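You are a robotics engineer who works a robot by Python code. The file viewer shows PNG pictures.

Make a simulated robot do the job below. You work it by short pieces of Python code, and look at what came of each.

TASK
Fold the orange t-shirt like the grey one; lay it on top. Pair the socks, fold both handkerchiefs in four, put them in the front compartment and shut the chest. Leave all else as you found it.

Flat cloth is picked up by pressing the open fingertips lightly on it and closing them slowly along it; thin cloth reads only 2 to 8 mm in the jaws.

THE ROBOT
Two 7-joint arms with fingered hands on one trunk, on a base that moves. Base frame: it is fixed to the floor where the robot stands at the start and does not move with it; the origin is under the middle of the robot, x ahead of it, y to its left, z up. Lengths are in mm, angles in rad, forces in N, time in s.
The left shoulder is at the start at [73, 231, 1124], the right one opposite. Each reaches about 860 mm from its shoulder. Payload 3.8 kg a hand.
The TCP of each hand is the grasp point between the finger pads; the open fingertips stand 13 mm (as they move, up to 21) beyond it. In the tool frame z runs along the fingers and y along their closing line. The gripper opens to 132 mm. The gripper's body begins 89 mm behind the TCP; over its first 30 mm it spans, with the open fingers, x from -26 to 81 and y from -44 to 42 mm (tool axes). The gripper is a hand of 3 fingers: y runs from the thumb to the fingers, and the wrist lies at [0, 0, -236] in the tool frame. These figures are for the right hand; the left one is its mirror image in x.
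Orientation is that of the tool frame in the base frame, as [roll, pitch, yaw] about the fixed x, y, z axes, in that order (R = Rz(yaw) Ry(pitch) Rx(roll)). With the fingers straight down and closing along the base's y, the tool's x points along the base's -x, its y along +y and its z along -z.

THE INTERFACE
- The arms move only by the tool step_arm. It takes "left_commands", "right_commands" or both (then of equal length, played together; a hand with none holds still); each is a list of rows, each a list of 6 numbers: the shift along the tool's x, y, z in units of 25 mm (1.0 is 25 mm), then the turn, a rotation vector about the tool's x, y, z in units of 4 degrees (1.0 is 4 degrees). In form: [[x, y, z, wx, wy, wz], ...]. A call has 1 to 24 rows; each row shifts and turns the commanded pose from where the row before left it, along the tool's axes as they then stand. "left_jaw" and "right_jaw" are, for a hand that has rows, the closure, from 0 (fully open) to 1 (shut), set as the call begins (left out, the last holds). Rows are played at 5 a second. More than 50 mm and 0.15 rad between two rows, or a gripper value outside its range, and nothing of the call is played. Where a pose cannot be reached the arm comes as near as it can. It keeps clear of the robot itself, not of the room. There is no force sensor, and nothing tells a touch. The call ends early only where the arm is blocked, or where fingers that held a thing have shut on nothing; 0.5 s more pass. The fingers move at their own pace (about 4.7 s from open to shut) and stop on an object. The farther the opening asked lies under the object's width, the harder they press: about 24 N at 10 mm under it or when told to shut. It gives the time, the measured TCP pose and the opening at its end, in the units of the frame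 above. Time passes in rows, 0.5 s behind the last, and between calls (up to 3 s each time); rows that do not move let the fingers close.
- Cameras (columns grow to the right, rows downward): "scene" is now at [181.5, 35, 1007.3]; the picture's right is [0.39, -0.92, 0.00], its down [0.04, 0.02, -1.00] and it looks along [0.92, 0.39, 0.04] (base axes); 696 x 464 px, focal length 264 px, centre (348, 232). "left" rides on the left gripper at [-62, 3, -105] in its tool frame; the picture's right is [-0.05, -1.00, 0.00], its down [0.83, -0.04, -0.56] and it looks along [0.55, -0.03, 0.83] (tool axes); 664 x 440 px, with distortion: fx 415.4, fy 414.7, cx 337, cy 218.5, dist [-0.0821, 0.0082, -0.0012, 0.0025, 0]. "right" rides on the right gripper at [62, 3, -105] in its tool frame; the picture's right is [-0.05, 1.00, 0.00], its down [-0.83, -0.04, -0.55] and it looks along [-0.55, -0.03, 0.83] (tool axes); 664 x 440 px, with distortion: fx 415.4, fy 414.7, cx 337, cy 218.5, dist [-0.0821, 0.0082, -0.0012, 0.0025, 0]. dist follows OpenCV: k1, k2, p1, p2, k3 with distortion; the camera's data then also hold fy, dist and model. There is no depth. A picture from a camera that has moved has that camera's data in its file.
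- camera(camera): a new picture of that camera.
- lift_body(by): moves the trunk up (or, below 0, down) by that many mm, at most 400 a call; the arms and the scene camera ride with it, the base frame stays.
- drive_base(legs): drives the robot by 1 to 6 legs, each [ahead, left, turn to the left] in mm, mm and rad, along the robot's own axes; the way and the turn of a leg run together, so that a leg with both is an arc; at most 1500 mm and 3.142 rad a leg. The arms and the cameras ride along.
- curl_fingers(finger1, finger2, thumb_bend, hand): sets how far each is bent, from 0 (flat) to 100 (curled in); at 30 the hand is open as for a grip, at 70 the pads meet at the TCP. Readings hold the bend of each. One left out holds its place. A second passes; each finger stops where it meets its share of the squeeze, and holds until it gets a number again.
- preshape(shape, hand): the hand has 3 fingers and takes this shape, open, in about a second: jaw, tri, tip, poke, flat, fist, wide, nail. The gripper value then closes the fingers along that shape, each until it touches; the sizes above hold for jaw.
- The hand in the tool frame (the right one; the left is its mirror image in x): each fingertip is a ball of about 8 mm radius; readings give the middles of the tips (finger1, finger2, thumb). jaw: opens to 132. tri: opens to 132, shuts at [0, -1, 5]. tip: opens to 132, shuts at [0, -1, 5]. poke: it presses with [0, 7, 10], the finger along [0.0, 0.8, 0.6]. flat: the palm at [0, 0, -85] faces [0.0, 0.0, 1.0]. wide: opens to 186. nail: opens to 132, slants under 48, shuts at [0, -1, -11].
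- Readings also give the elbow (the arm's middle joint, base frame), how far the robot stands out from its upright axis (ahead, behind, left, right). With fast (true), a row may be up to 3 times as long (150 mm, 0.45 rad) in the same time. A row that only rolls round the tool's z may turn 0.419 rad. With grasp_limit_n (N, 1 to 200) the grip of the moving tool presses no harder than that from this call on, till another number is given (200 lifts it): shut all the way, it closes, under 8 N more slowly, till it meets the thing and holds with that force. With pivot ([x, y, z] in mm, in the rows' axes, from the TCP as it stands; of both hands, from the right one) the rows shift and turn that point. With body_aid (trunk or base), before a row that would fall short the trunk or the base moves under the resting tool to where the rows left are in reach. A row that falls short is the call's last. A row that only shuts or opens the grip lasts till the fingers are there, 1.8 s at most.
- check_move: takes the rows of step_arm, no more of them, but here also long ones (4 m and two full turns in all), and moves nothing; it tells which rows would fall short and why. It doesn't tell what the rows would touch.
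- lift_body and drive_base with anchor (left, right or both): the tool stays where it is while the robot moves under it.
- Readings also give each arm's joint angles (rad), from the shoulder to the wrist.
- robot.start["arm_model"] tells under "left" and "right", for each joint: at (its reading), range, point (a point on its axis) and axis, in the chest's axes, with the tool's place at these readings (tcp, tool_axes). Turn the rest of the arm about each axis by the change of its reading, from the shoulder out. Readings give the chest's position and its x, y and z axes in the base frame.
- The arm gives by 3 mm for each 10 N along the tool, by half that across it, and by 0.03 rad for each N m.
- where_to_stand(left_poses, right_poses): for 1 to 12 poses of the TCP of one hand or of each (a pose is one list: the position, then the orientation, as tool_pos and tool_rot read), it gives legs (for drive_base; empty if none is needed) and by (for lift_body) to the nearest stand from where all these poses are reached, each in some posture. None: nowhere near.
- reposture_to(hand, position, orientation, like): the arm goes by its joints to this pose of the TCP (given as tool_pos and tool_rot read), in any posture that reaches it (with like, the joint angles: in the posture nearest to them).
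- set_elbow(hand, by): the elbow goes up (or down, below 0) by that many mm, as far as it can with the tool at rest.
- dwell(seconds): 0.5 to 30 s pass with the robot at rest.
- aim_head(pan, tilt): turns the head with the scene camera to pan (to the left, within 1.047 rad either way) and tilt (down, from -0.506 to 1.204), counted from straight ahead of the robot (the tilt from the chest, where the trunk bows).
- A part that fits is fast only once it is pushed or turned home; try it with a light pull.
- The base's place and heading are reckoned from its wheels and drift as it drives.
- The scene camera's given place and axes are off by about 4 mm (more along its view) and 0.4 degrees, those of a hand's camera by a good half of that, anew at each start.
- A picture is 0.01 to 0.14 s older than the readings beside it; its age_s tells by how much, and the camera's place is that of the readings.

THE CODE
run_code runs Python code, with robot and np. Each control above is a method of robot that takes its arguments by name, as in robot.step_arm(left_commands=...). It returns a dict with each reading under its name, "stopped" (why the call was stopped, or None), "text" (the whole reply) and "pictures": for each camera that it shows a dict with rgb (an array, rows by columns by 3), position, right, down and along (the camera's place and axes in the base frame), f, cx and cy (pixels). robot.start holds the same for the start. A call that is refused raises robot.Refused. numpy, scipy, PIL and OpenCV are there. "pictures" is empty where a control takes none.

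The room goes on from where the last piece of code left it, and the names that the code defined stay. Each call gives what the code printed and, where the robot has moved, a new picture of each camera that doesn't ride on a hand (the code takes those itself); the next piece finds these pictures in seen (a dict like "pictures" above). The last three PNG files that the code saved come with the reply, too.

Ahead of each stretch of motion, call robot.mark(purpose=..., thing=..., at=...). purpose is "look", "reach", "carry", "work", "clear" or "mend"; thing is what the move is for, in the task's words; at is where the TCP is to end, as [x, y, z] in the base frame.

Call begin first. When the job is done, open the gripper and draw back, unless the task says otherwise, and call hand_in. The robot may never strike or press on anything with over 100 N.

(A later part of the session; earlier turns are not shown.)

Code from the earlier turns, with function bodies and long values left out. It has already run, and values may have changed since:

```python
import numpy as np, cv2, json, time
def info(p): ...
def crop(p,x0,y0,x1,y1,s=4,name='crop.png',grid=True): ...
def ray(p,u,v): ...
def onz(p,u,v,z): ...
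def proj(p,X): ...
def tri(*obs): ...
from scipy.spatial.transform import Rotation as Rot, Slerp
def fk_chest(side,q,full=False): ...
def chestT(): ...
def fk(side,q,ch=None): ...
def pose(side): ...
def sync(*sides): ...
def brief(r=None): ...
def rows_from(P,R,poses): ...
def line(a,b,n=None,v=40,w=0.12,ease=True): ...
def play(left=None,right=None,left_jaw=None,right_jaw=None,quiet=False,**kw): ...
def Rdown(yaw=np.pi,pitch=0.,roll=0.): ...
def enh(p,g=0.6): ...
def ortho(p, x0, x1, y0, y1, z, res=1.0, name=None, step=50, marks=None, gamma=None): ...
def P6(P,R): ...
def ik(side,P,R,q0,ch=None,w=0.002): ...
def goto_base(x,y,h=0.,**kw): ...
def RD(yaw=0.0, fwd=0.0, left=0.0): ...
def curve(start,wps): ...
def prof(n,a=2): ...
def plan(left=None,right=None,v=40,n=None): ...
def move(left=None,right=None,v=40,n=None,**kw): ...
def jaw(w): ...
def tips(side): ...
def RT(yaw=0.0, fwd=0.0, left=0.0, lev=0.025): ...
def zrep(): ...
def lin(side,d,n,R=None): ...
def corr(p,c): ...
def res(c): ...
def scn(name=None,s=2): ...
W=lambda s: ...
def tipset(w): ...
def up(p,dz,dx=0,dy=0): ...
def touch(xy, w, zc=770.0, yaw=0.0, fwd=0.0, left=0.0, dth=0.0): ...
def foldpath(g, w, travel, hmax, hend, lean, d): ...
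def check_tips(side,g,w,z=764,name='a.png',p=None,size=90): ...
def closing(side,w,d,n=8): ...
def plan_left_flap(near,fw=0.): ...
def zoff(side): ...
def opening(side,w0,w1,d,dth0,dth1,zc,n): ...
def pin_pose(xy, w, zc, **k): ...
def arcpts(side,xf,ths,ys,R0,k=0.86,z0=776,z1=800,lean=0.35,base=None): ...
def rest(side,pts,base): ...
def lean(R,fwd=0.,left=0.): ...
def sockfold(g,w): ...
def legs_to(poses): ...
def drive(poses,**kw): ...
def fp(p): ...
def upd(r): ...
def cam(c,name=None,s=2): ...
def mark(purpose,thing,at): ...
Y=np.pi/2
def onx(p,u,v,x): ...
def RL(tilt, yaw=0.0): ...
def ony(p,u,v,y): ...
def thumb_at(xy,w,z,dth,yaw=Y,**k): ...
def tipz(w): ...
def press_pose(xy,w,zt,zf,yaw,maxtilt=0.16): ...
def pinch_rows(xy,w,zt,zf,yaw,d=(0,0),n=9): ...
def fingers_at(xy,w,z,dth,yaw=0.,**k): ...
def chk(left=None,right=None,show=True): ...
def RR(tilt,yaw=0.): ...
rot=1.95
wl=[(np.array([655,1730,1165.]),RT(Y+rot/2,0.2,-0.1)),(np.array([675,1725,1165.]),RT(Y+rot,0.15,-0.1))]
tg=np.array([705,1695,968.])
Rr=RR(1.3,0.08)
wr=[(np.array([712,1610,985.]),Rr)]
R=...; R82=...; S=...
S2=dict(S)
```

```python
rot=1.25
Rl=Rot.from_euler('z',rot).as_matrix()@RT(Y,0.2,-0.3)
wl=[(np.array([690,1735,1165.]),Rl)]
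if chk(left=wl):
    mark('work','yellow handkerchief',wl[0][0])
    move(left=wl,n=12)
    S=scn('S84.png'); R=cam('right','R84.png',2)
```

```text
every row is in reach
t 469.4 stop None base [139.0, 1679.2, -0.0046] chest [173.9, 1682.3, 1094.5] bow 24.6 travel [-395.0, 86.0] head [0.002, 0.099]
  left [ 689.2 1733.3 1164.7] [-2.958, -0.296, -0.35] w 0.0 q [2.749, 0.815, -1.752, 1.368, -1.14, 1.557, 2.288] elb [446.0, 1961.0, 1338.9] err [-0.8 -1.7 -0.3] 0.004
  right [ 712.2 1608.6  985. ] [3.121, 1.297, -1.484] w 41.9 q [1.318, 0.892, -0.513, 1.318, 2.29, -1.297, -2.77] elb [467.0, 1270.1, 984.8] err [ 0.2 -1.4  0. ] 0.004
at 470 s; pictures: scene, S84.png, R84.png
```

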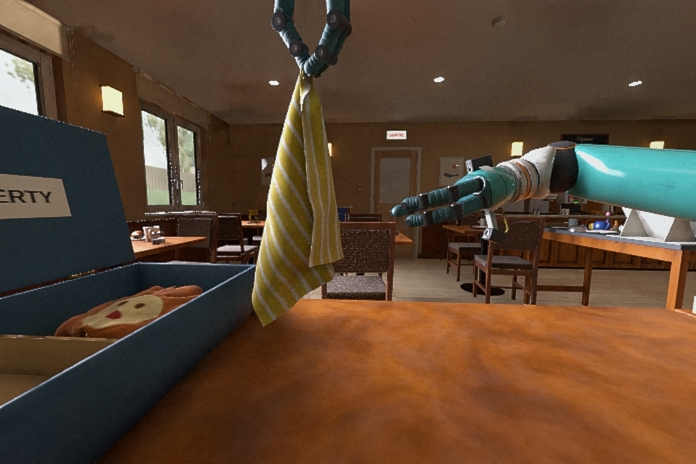

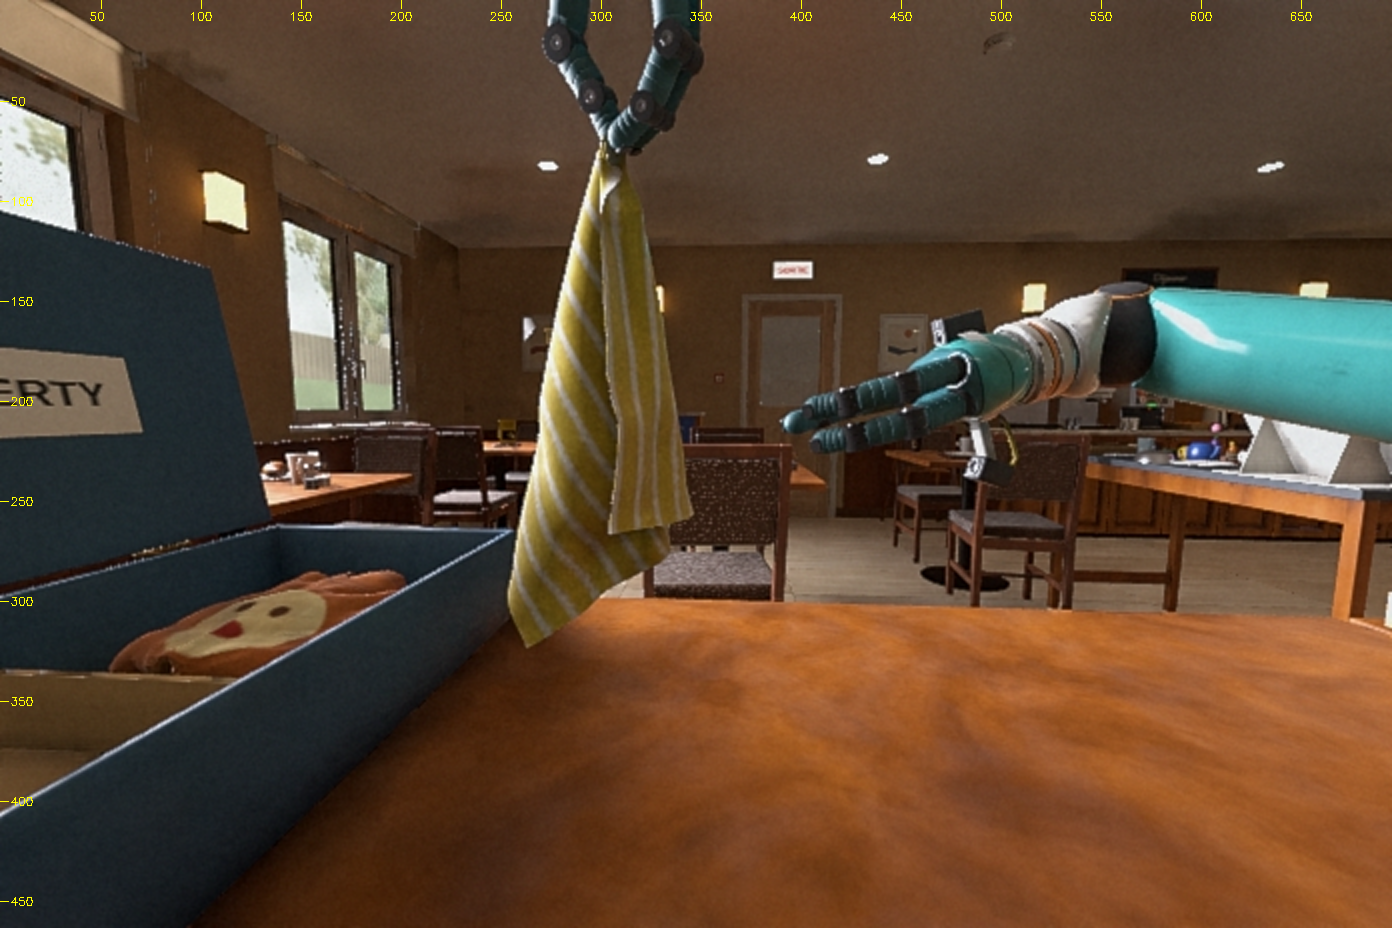

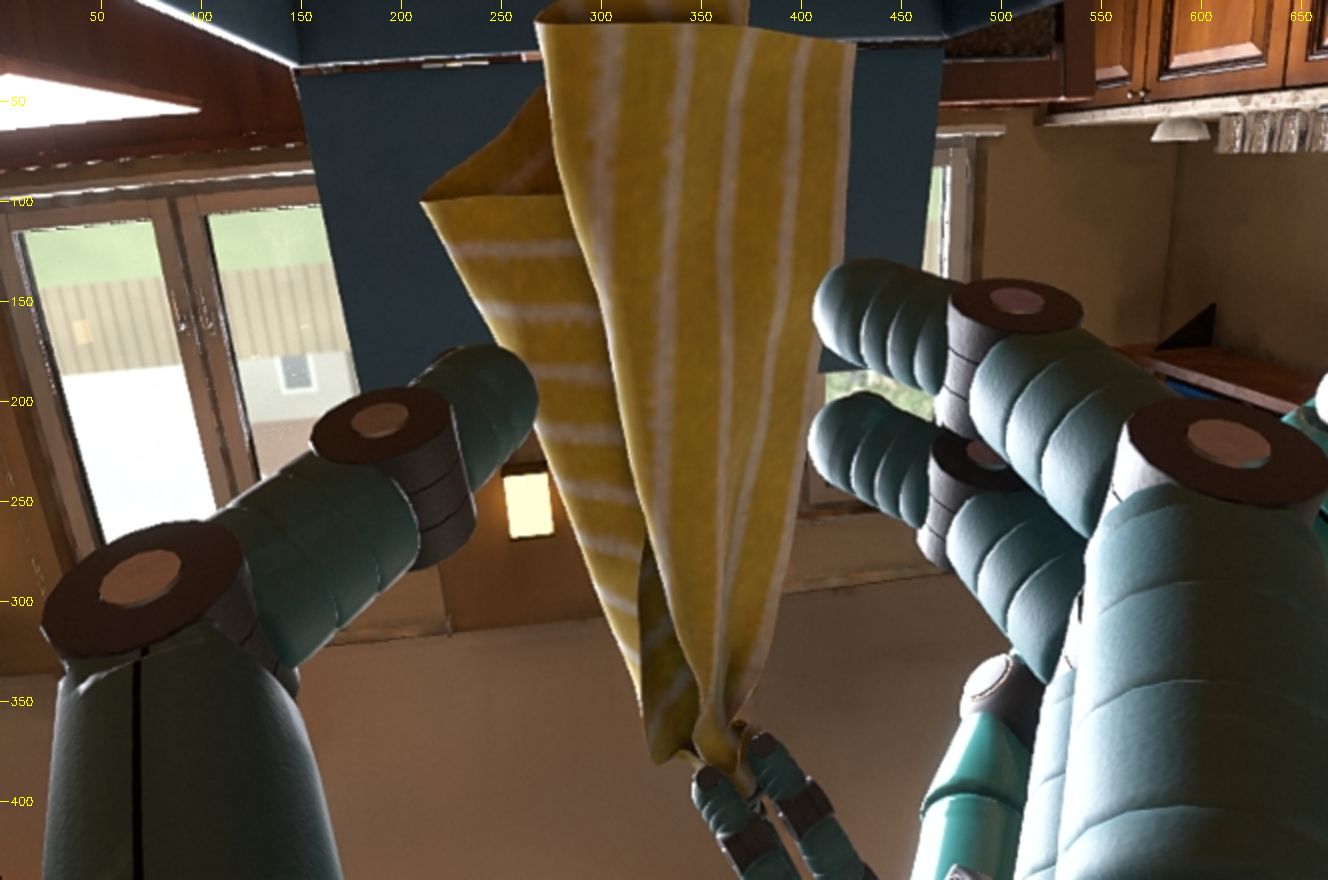

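```python
wl=[(np.array([680,1735,1165.]),RT(Y+0.2,0.2,-0.15)),(np.array([670,1730,1165.]),RT(Y-1.0,0.2,-0.1)),(np.array([660,1725,1165.]),RT(Y-2.1,0.15,-0.1)),(np.array([655,1720,1165.]),RT(-Y,0.1,-0.2))]
Rr=RR(1.25,-0.3); tg=np.array([665,1690,935.])
wr=[(tg-Rr[:,2]*110,Rr)]
if chk(left=wl,right=wr) :
    mark('reach','yellow handkerchief',tg)
    move(left=wl,right=wr,v=45)
    S=scn('S85.png'); R=cam('right','R85.png',2)
```

```text
every row is in reach
t 478.9 stop None base [139.0, 1679.2, -0.0046] chest [173.8, 1682.1, 1095.5] bow 24.5 travel [-395.0, 86.0] head [0.002, 0.099]
  left [ 654.9 1718.2 1165.3] [3.014, 0.201, 1.561] w 0.0 q [2.356, 0.871, -1.108, 1.374, -1.225, 1.782, -1.983] elb [497.0, 1997.1, 1255.9] err [-0.1 -1.8  0.3] 0.002
  right [ 637.1 1587.4  969.3] [3.124, 1.244, -1.858] w 41.9 q [0.932, 1.25, -0.433, 2.035, 2.073, -0.67, -2.334] elb [362.0, 1169.9, 1000.0] err [ 0.3 -2.1 -0.4] 0.009
at 480 s; pictures: scene, S85.png, R85.png
```

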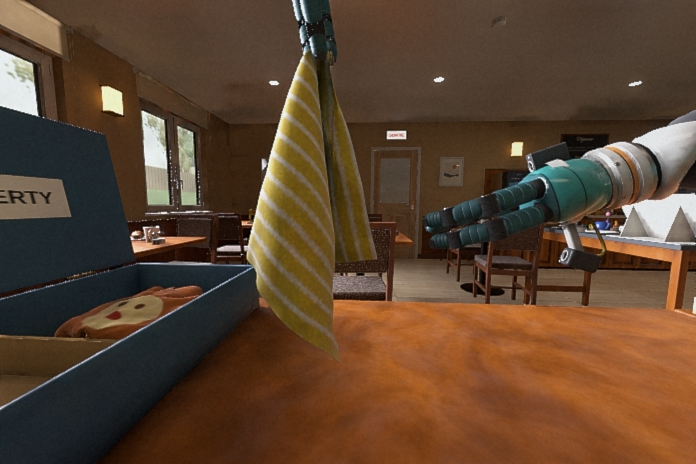

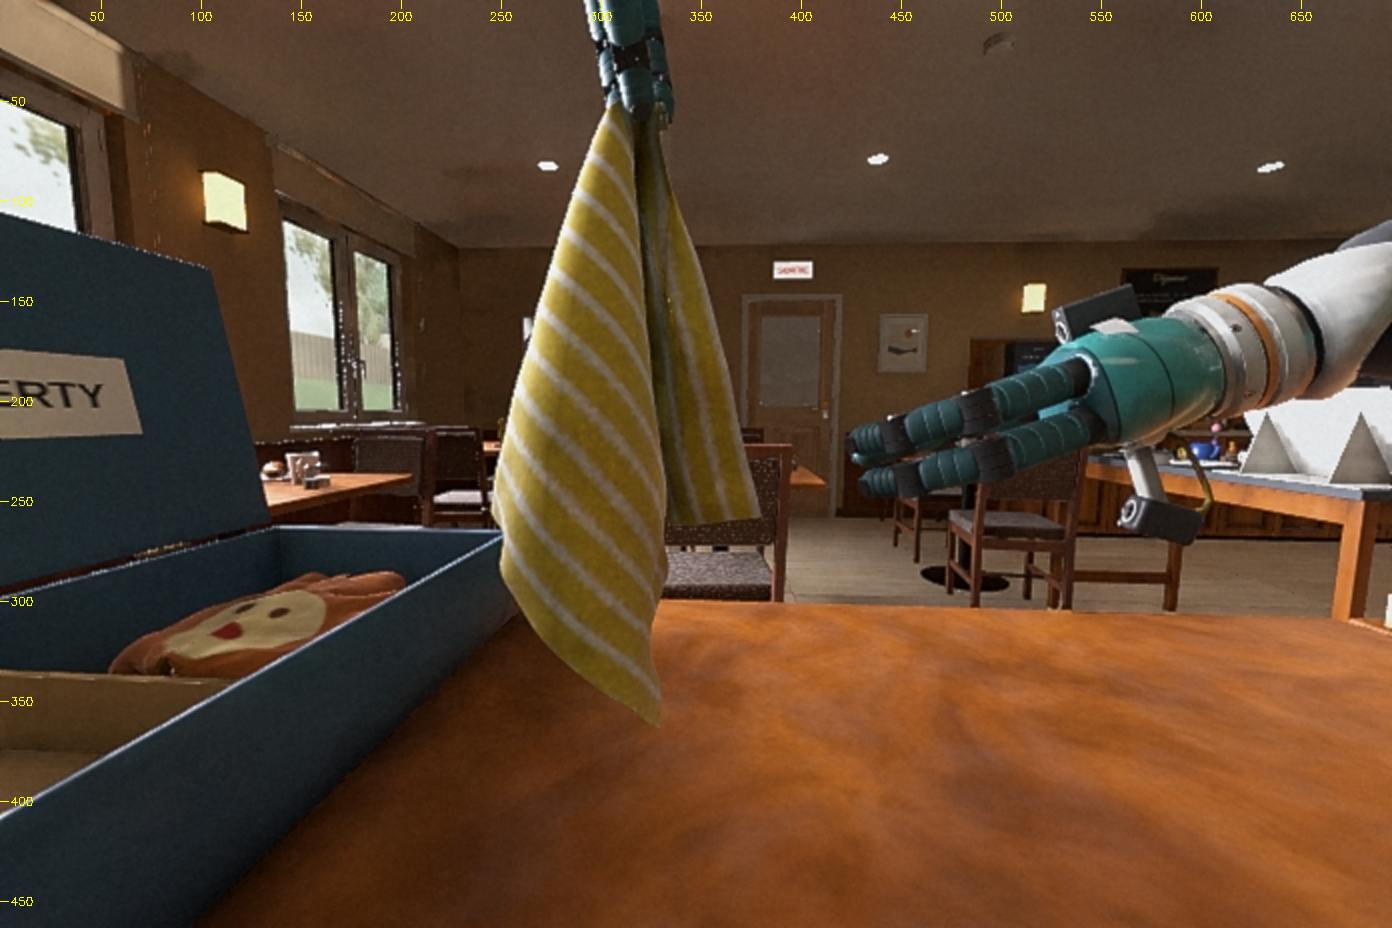

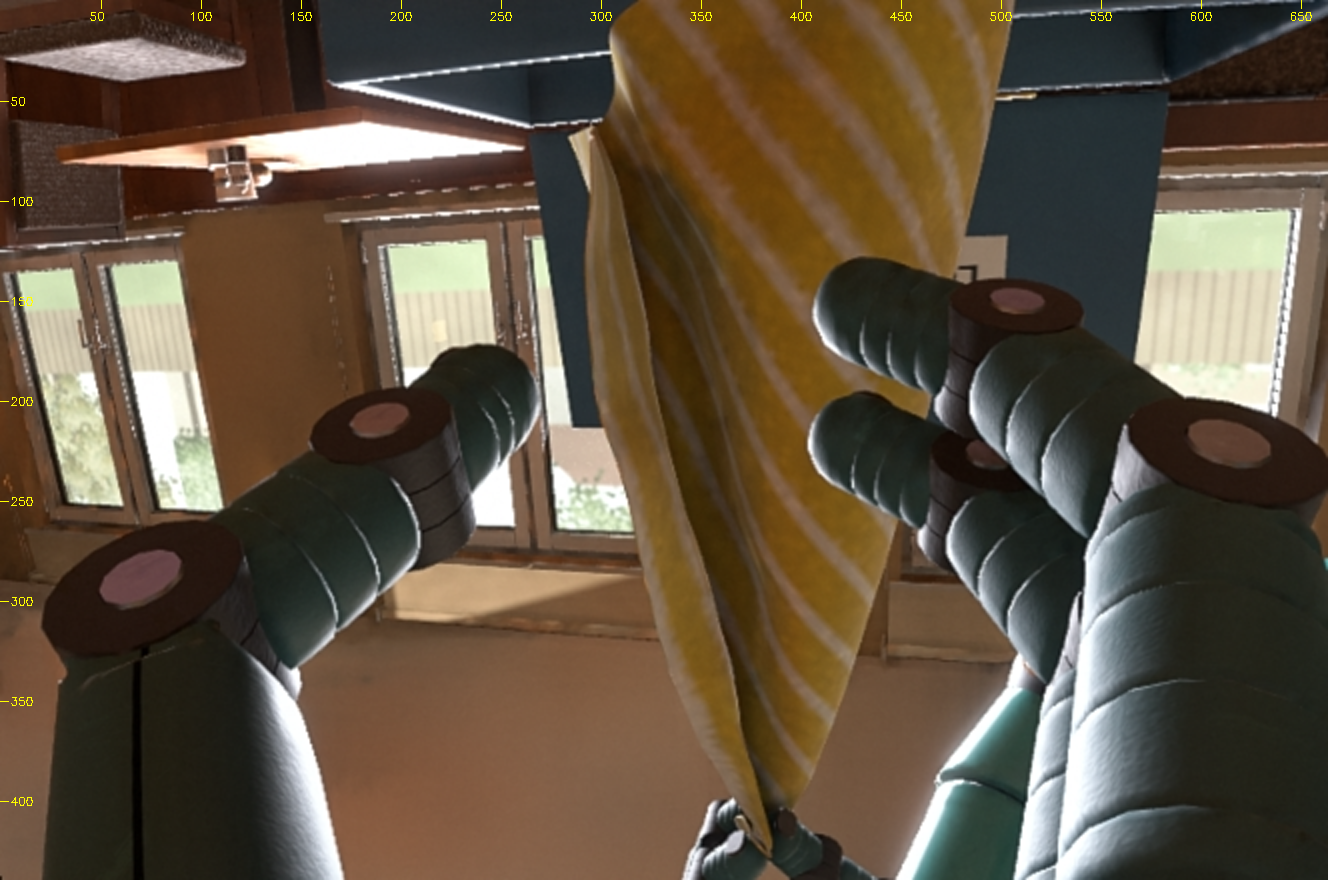

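```python
print('G',tri((S,379,258),(R,296,64)))
S=scn(); R=cam('right')
S2=dict(S); S2['rgb']=enh(S,0.7); crop(S2,310,190,400,290,8,'a.png'); R2=dict(R); R2['rgb']=enh(R,0.8); crop(R2,250,30,370,230,5,'b.png')
```

```text
G (array([ 669.52, 1644.54,  926.23]), [0.7, 0.7])
at 482 s; pictures: a.png, b.png
```

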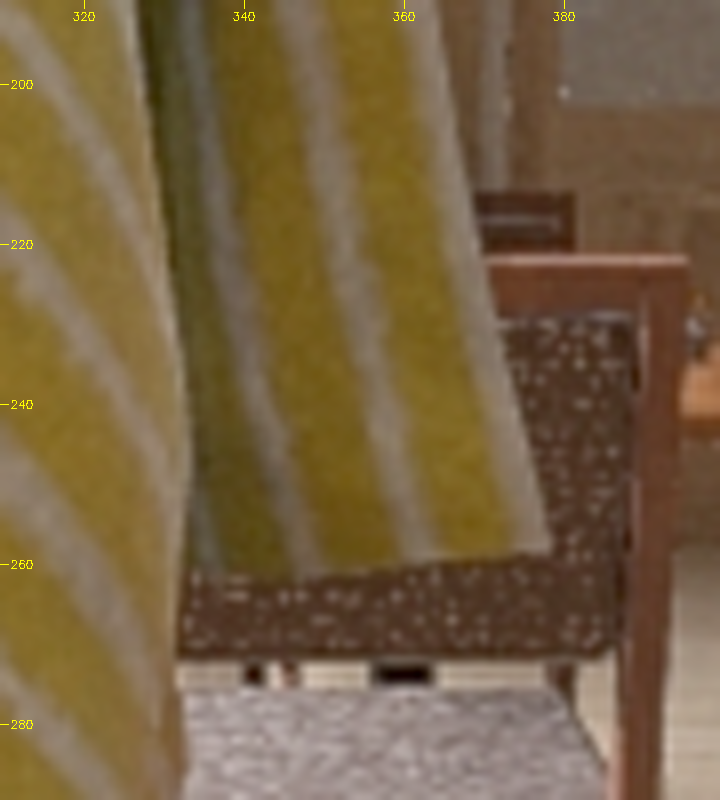

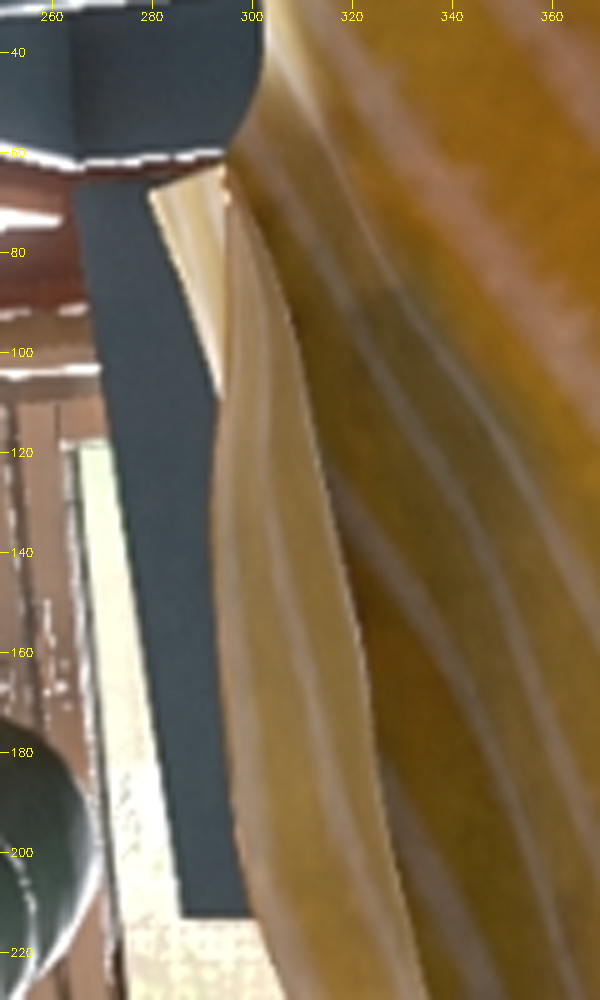

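```python
tg=np.array([673,1659,943.])
wr=[(tg-Rr[:,2]*42,Rr),(tg,Rr)]
if chk(right=wr):
    mark('reach','yellow handkerchief',tg)
    move(right=wr,v=18,quiet=True)
    R=cam('right','R86.png',1)
    play(right=[wr[-1]]*9,right_jaw=1.0)
    R=cam('right','R87.png',1); S=scn(); crop(S,240,150,460,330,5,'a.png')
```

```text
every row is in reach
t 488.3 stop None base [139.0, 1679.2, -0.0046] chest [173.6, 1682.3, 1095.3] bow 24.5 travel [-395.0, 86.0] head [0.002, 0.099]
  left [ 655.1 1718.3 1165.1] [3.014, 0.201, 1.564] w 0.0 q [2.356, 0.871, -1.11, 1.372, -1.225, 1.784, -1.981] elb [497.0, 1997.1, 1255.9] err [ 0.1 -1.7  0.1] 0.004
  right [ 672.9 1657.4  943. ] [3.126, 1.244, -1.856] w 0.0 q [1.143, 1.066, -0.67, 1.909, 1.878, -0.6, -2.222] elb [419.1, 1218.2, 980.1] err [-0.1 -1.6  0. ] 0.009
at 489 s; pictures: scene, R86.png, R87.png, a.png
```

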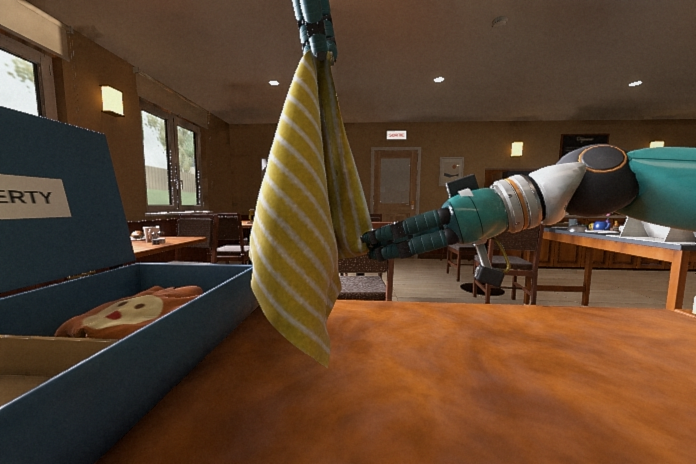

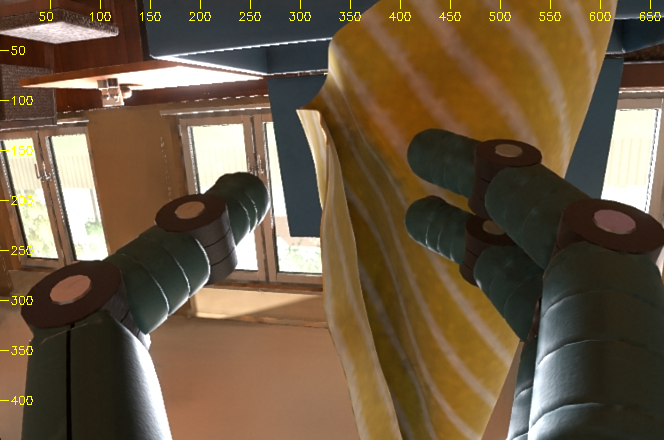

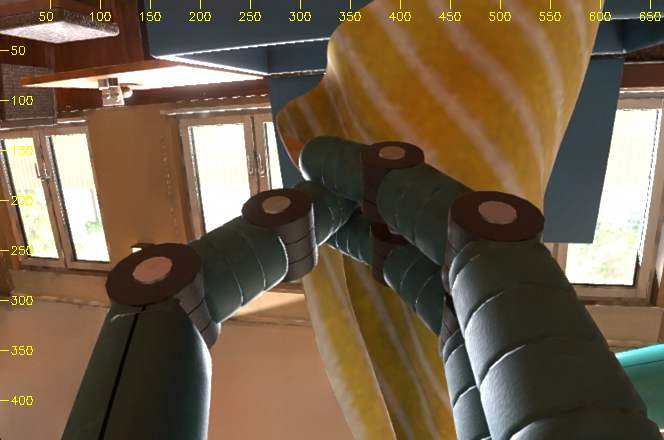

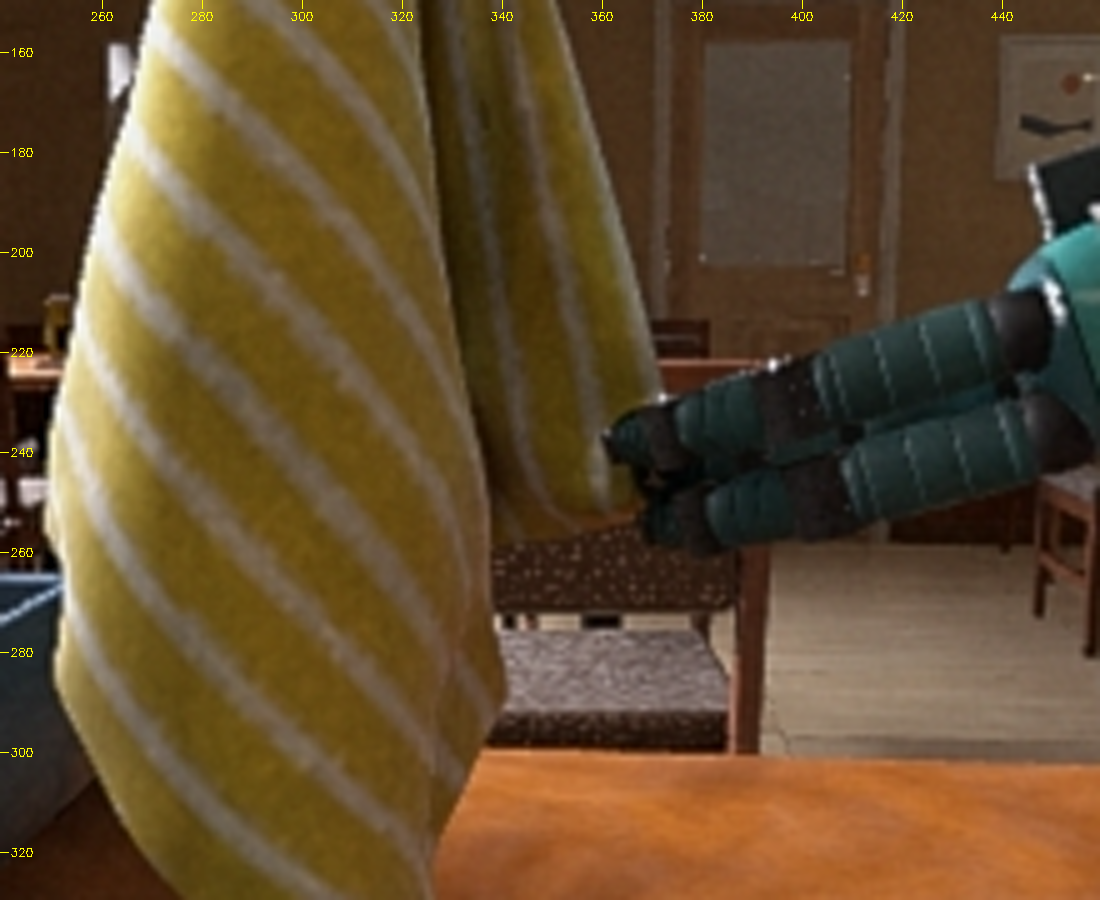

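```python
wl=[(np.array([645,1735,1140.]),RT(-Y,0.05,-0.35)),(np.array([625,1755,1100.]),RT(-Y,0.0,-0.6)),(np.array([610,1765,1075.]),RT(-Y,0,-0.8))]
wr=[(np.array([655,1600,975.]),RR(0.9,-0.2)),(np.array([628,1555,1030.]),RR(0.45,-0.05)),(np.array([610,1545,1080.]),RR(0.1))]
pl=plan(wl,wr,v=25); print([round(np.linalg.norm(a[0]-b[0])) for a,b in zip(pl['left'],pl['right'])])
if chk(left=wl,right=wr):
    mark('work','yellow handkerchief',wr[-1][0])
    play(**pl)
    S=scn('S88.png'); L=cam('left','L88.png',1); R=cam('right','R88.png',1)
```

```text
[229, 225, 220, 217, 214, 211, 210, 209, 209, 210, 211, 212, 213, 214, 216, 218, 219, 220]
every row is in reach
t 493.2 stop None base [139.0, 1679.2, -0.0046] chest [173.3, 1682.4, 1096.6] bow 24.3 travel [-395.0, 86.0] head [0.002, 0.099]
  left [ 609.9 1764.3 1075.7] [3.115, 0.8, 1.571] w 0.0 q [1.74, 1.344, -0.84, 1.902, -0.955, 1.173, -2.129] elb [432.1, 2158.9, 1145.1] err [-0.1 -0.7  0.7] 0.001
  right [ 610.1 1543.6 1080.4] [3.116, 0.1, -1.566] w 0.0 q [2.101, 1.117, -1.028, 1.703, 1.967, -1.85, -1.972] elb [479.1, 1279.8, 1201.0] err [ 0.1 -1.4  0.4] 0.005
at 494 s; pictures: scene, S88.png, L88.png, R88.png
```

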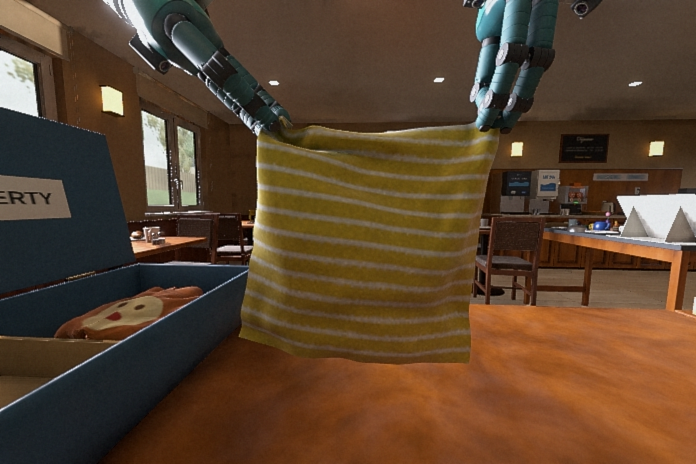

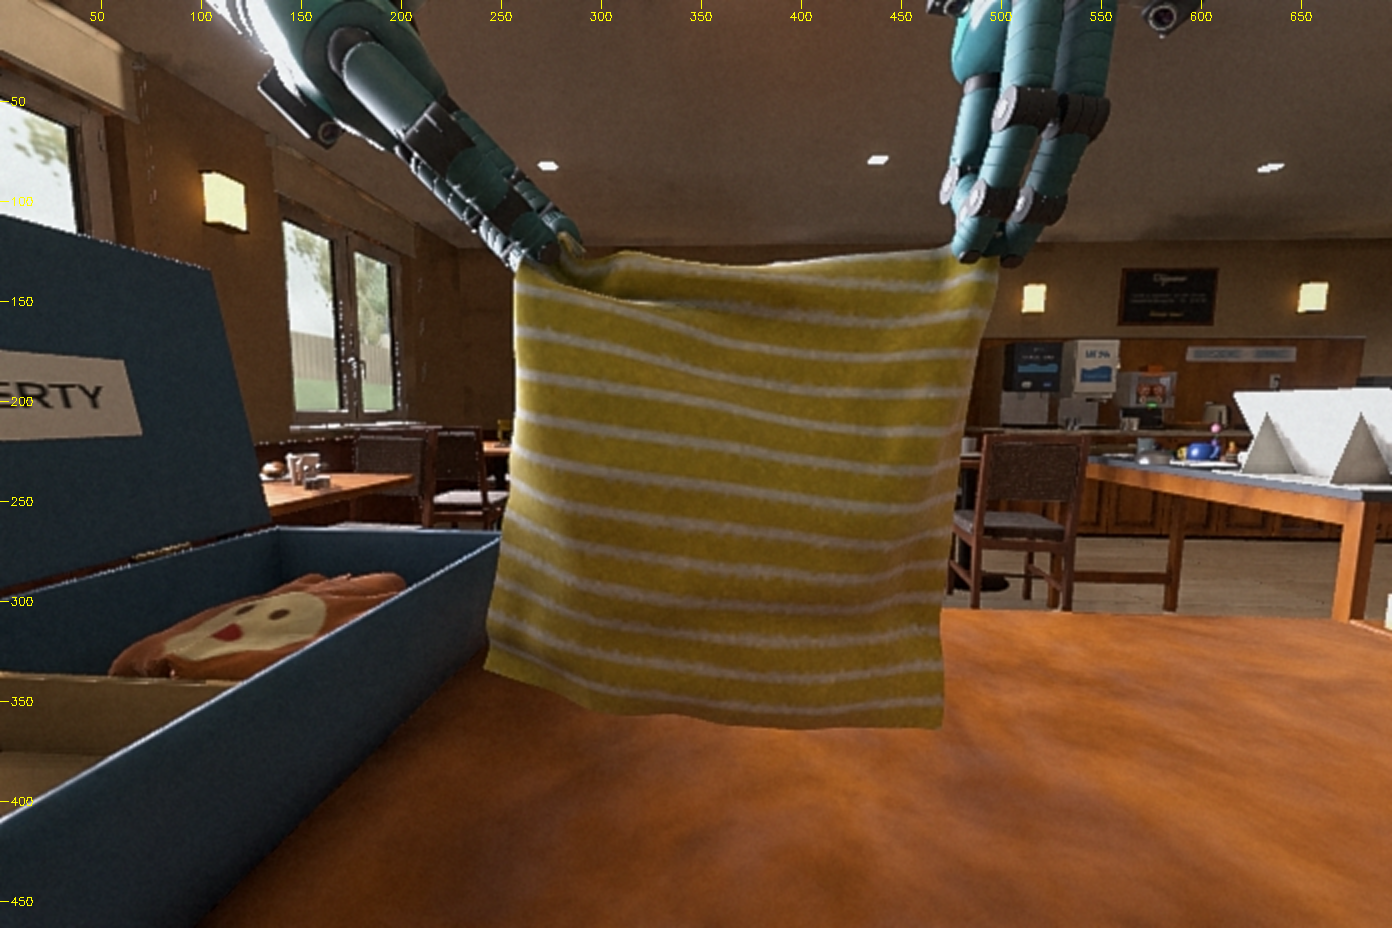

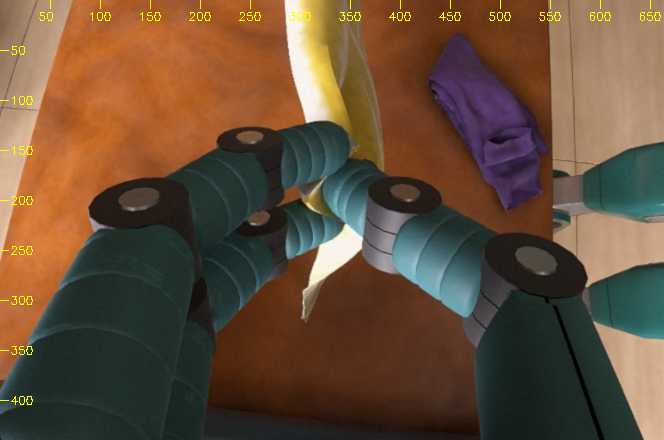

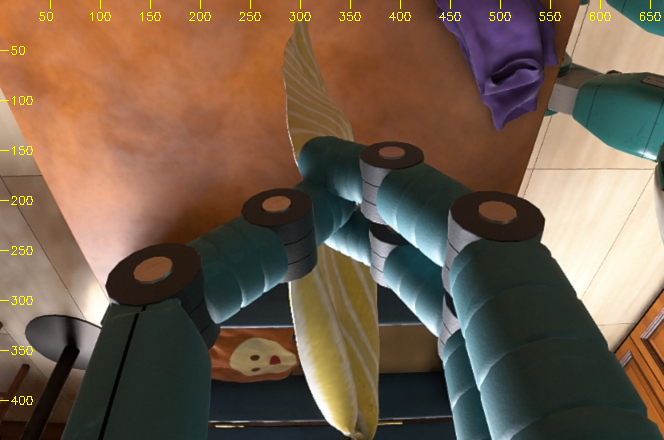

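```python
for uv in [(242,335),(300,356),(350,359),(400,364),(470,363),(497,130),(258,135),(380,133)]: print(uv,onx(S,*uv,612))
print('F',tri((S,242,335),(L,303,320)))
mark('carry','yellow handkerchief',[620,1455,1080])
goto_base(150,1585,0.)
S=scn('S89.png')
```

```text
(242, 335) [ 612.   1795.75  854.18]
(300, 356) [ 612.   1733.76  831.49]
(350, 359) [ 612.   1679.88  828.96]
(400, 364) [ 612.   1625.96  824.16]
(470, 363) [ 612.   1550.92  826.55]
(497, 130) [ 612.   1538.54 1068.84]
(258, 135) [ 612.   1773.89 1061.78]
(380, 133) [ 612.   1653.23 1064.87]
F (array([ 631.82, 1806.41,  843.51]), [2.1, 2.1])
t 495.4 stop None base [148.7, 1589.0, 0.0036] chest [184.6, 1587.3, 1096.9] bow 24.3 travel [-396.0, 85.0] head [0.002, 0.099]
  left [ 621.4 1670.3 1075.4] [3.115, 0.799, 1.575] w 0.0 q [1.74, 1.344, -0.84, 1.901, -0.956, 1.173, -2.129] elb [441.9, 2065.0, 1144.0] err [0. 0. 0.] 0.0
  right [ 622.2 1450.3 1080.4] [3.115, 0.099, -1.562] w 0.0 q [2.101, 1.115, -1.028, 1.7, 1.967, -1.852, -1.972] elb [492.1, 1186.8, 1201.9] err [0. 0. 0.] 0.0
at 495 s; pictures: scene, S89.png
```

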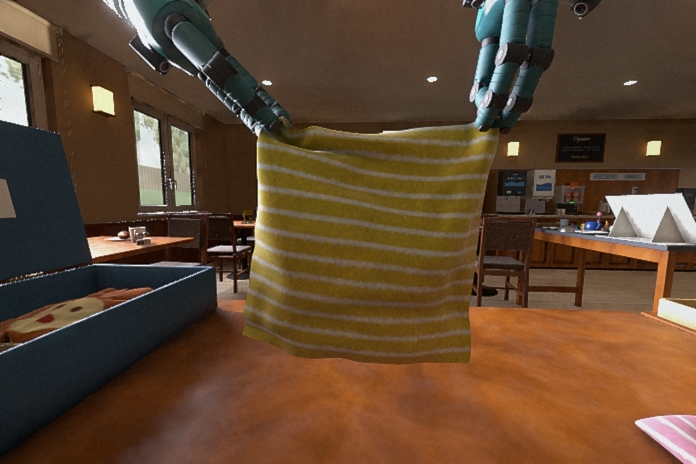

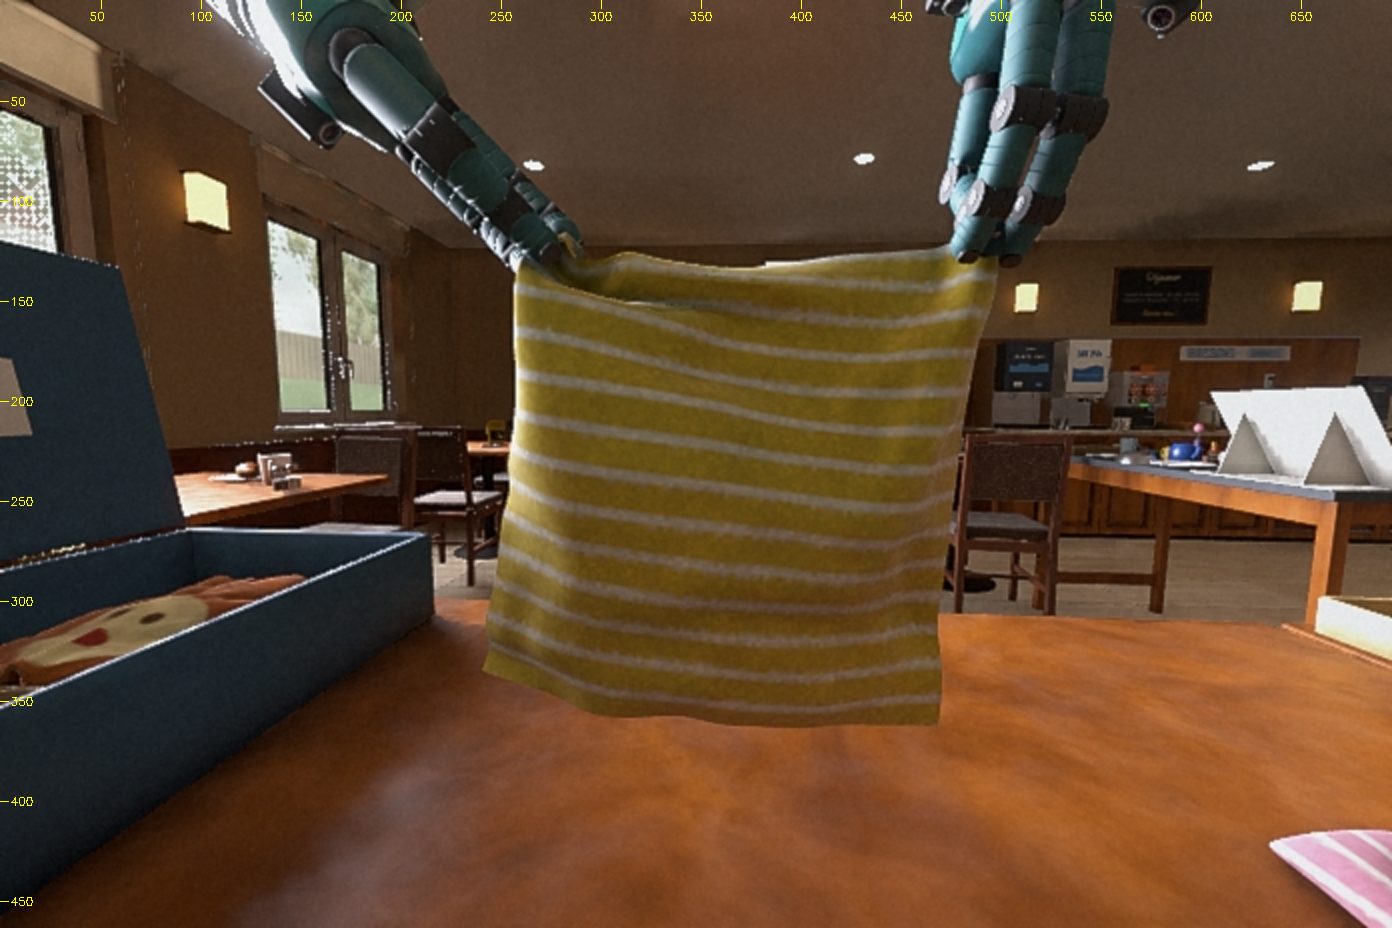

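```python
path=[(588,1056,0.05),(568,1036,0.05),(596,1022,0.0),(655,1005,-0.03),(707,966,-0.06),(752,902,-0.06)]
wl=[(np.array([x,1674.,z-27]),RT(-Y,f,-0.7)) for x,z,f in path]
wr=[(np.array([x,1449.,z]),RT(Y,f,0.1)) for x,z,f in path]
if chk(left=wl,right=wr):
    mark('work','yellow handkerchief',wl[-1][0])
    move(left=wl,right=wr,v=20)
    upd(robot.aim_head(pan=0.0,tilt=0.5))
    S=scn('S90.png'); ortho(S,480,840,1390,1760,762,0.4,'a.png',gamma=0.8)
```

```text
every row is in reach
t 500.3 stop None base [148.7, 1588.8, 0.0036] chest [184.4, 1587.7, 1097.5] bow 24.2 travel [-396.0, 85.0] head [0.002, 0.099]
  left [ 751.8 1674.7  875.1] [-3.093, 0.702, 1.599] w 0.0 q [1.587, 0.948, -1.016, 1.285, -1.14, 1.218, -2.578] elb [506.0, 1985.8, 1052.0] err [-0.2  0.7  0.1] 0.003
  right [ 752.3 1450.1  902.5] [3.058, 0.102, -1.573] w 0.0 q [1.901, 0.857, -1.255, 1.19, 1.742, -1.606, -2.382] elb [536.1, 1243.0, 1122.1] err [0.3 1.1 0.5] 0.003
at 502 s; pictures: scene, S90.png, a.png
```

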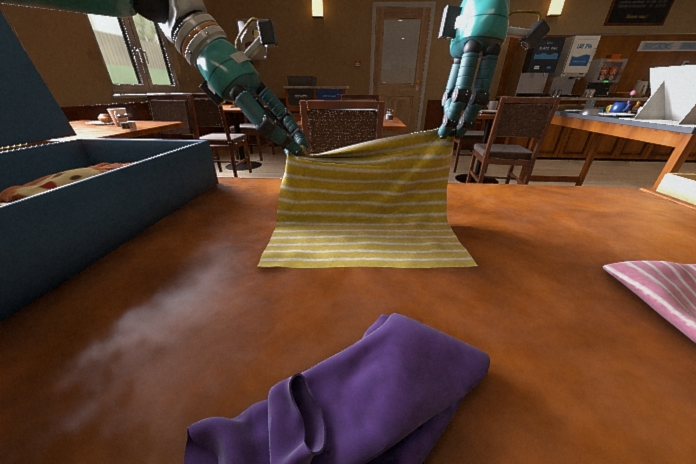

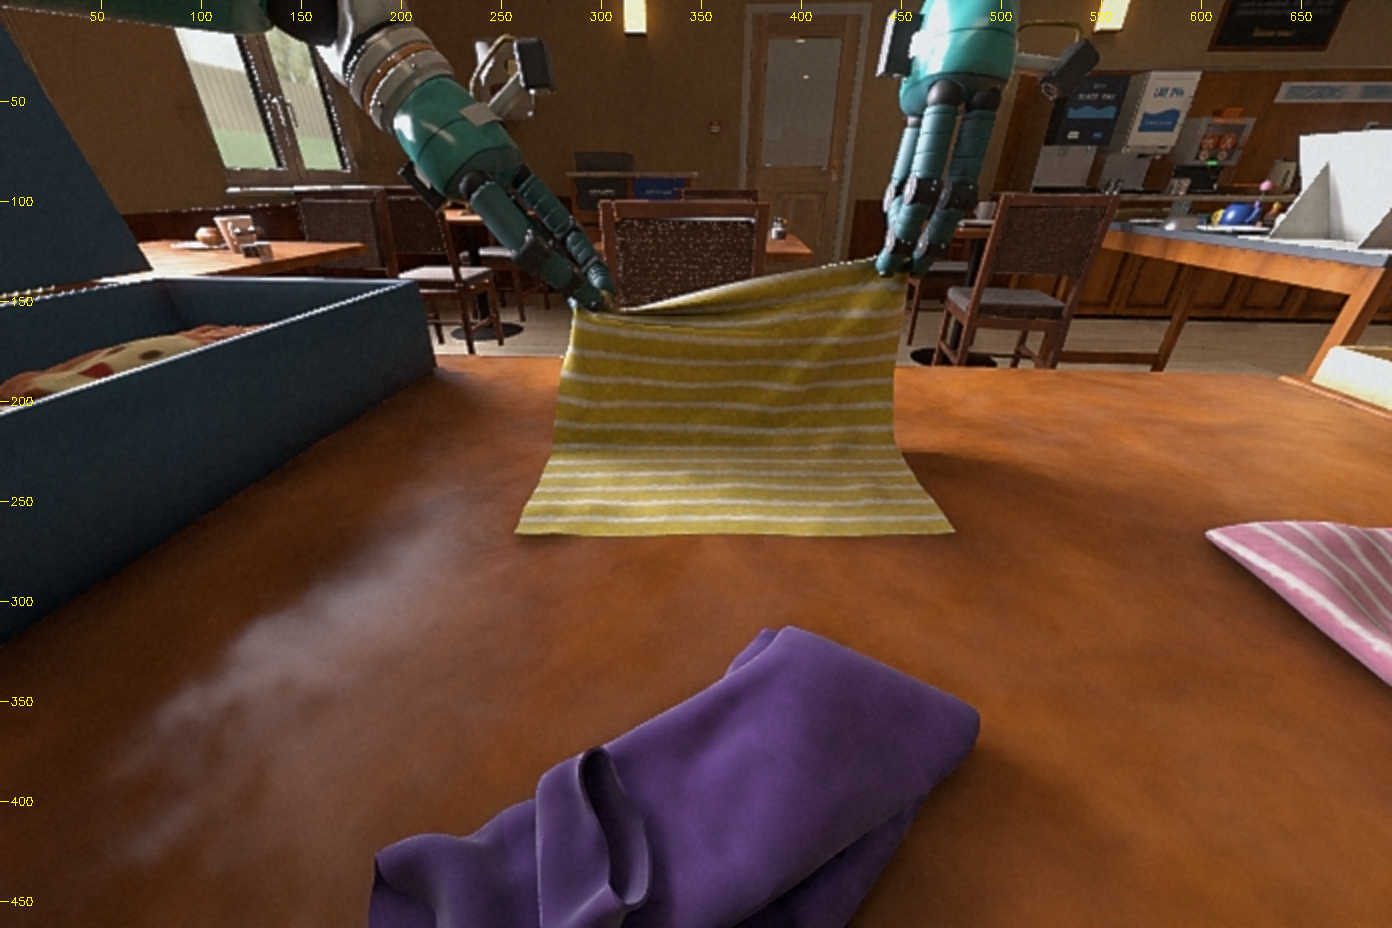

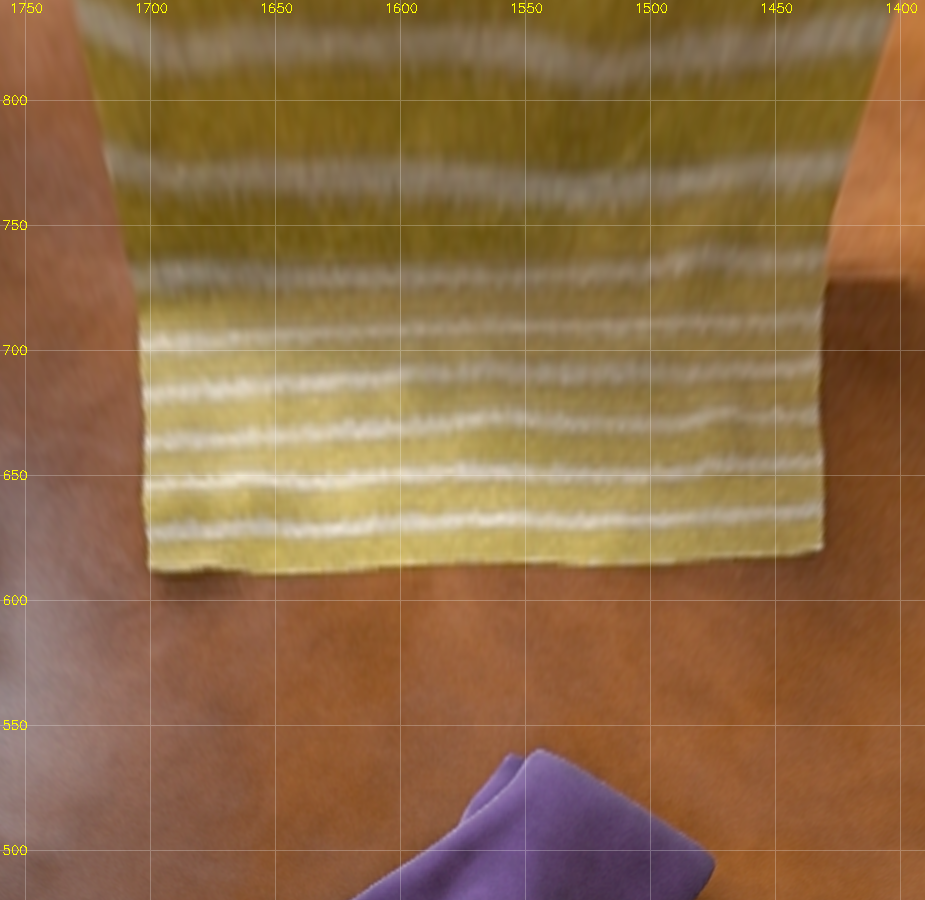

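```python
wr=[(np.array([x,1447.,z]),RT(Y,f,0.05)) for x,z,f in [(733,890,0.0),(700,858,0.12),(664,816,0.2),(641,783,0.2)]]
wl=[(np.array([x,1677.,z]),RT(-Y,f,-0.65)) for x,z,f in [(737,865,0.0),(710,842,0.12),(678,812,0.2),(657,789,0.2)]]
if chk(left=wl,right=wr):
    mark('work','yellow handkerchief',wl[-1][0])
    move(left=wl,right=wr,v=18)
    S=scn(); crop(S,220,170,520,300,4,'b.png'); L=cam('left','L91.png',1); R=cam('right','R91.png',1); print(tips('left'),tips('right'))
```

```text
every row is in reach
t 504.9 stop None base [148.7, 1588.8, 0.0036] chest [184.7, 1587.3, 1096.7] bow 24.3 travel [-396.0, 85.0] head [0.002, 0.497]
  left [ 657.3 1677.3  788.8] [2.881, 0.644, 1.494] w 0.0 q [1.361, 1.192, -1.161, 1.941, -1.663, 0.703, -2.145] elb [442.8, 2059.9, 1036.1] err [ 0.3  0.3 -0.2] 0.003
  right [ 640.8 1447.4  782.6] [-2.971, 0.054, -1.564] w 0.0 q [1.662, 1.082, -1.37, 1.986, 1.276, -1.276, -1.812] elb [493.0, 1163.0, 1078.0] err [-0.2  0.4 -0.4] 0.007
[[ 662.18 1665.18  793.19]
 [ 663.78 1685.03  779.41]
 [ 652.35 1674.94  784.99]] [[ 644.59 1436.05  778.15]
 [ 641.22 1459.6   777.35]
 [ 644.18 1447.33  780.64]]
at 505 s; pictures: scene, b.png, L91.png, R91.png
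```

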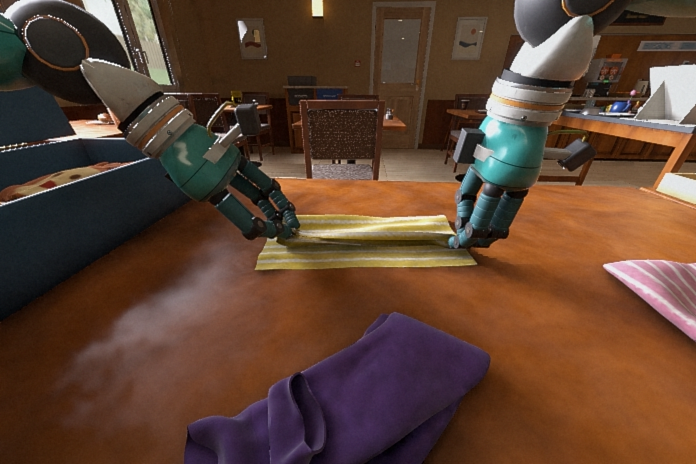

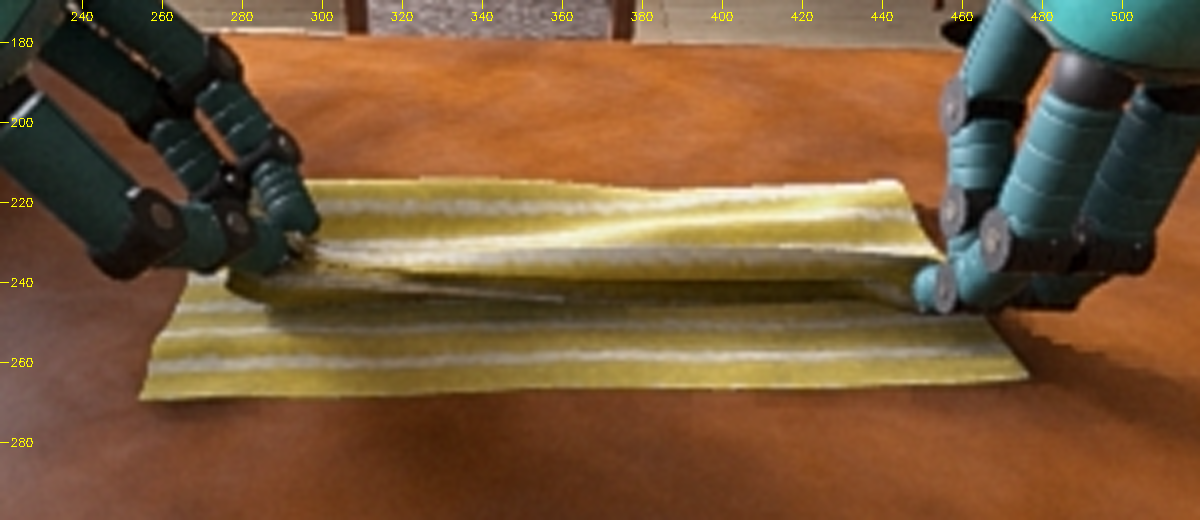

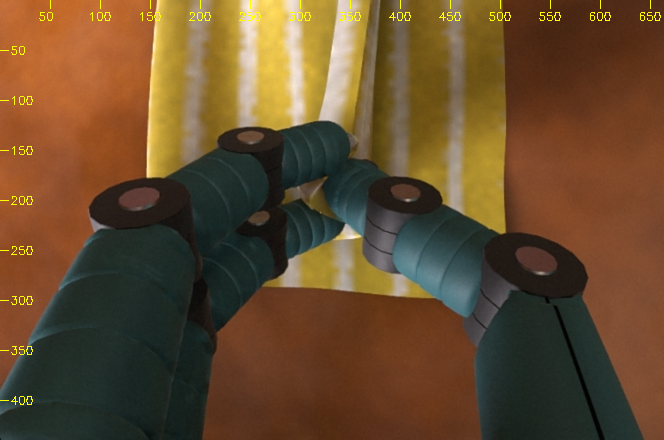

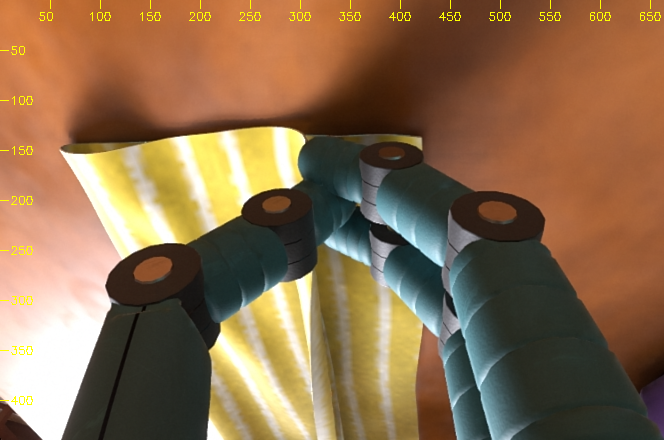

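```python
print('L near',onz(L,505,100,761),'fold',onz(L,150,100,768),'side',onz(L,350,291,761))
print('R corner',onz(R,422,137,761),'fold',onz(R,62,149,768), onz(R,120,245,768))
print('edge',tri((S,400,231),(R,312,400)))
```

```text
L near [ 607.4  1634.78  761.  ] fold [ 740.15 1644.51  768.  ] side [ 653.66 1707.51  761.  ]
R corner [ 617.11 1437.68  761.  ] fold [ 747.05 1441.34  768.  ] [ 740.81 1487.55  768.  ]
edge (array([ 649.29, 1527.01,  798.01]), [5.6, 5.6])
at 505 s; pictures: none, as the robot has not moved
```

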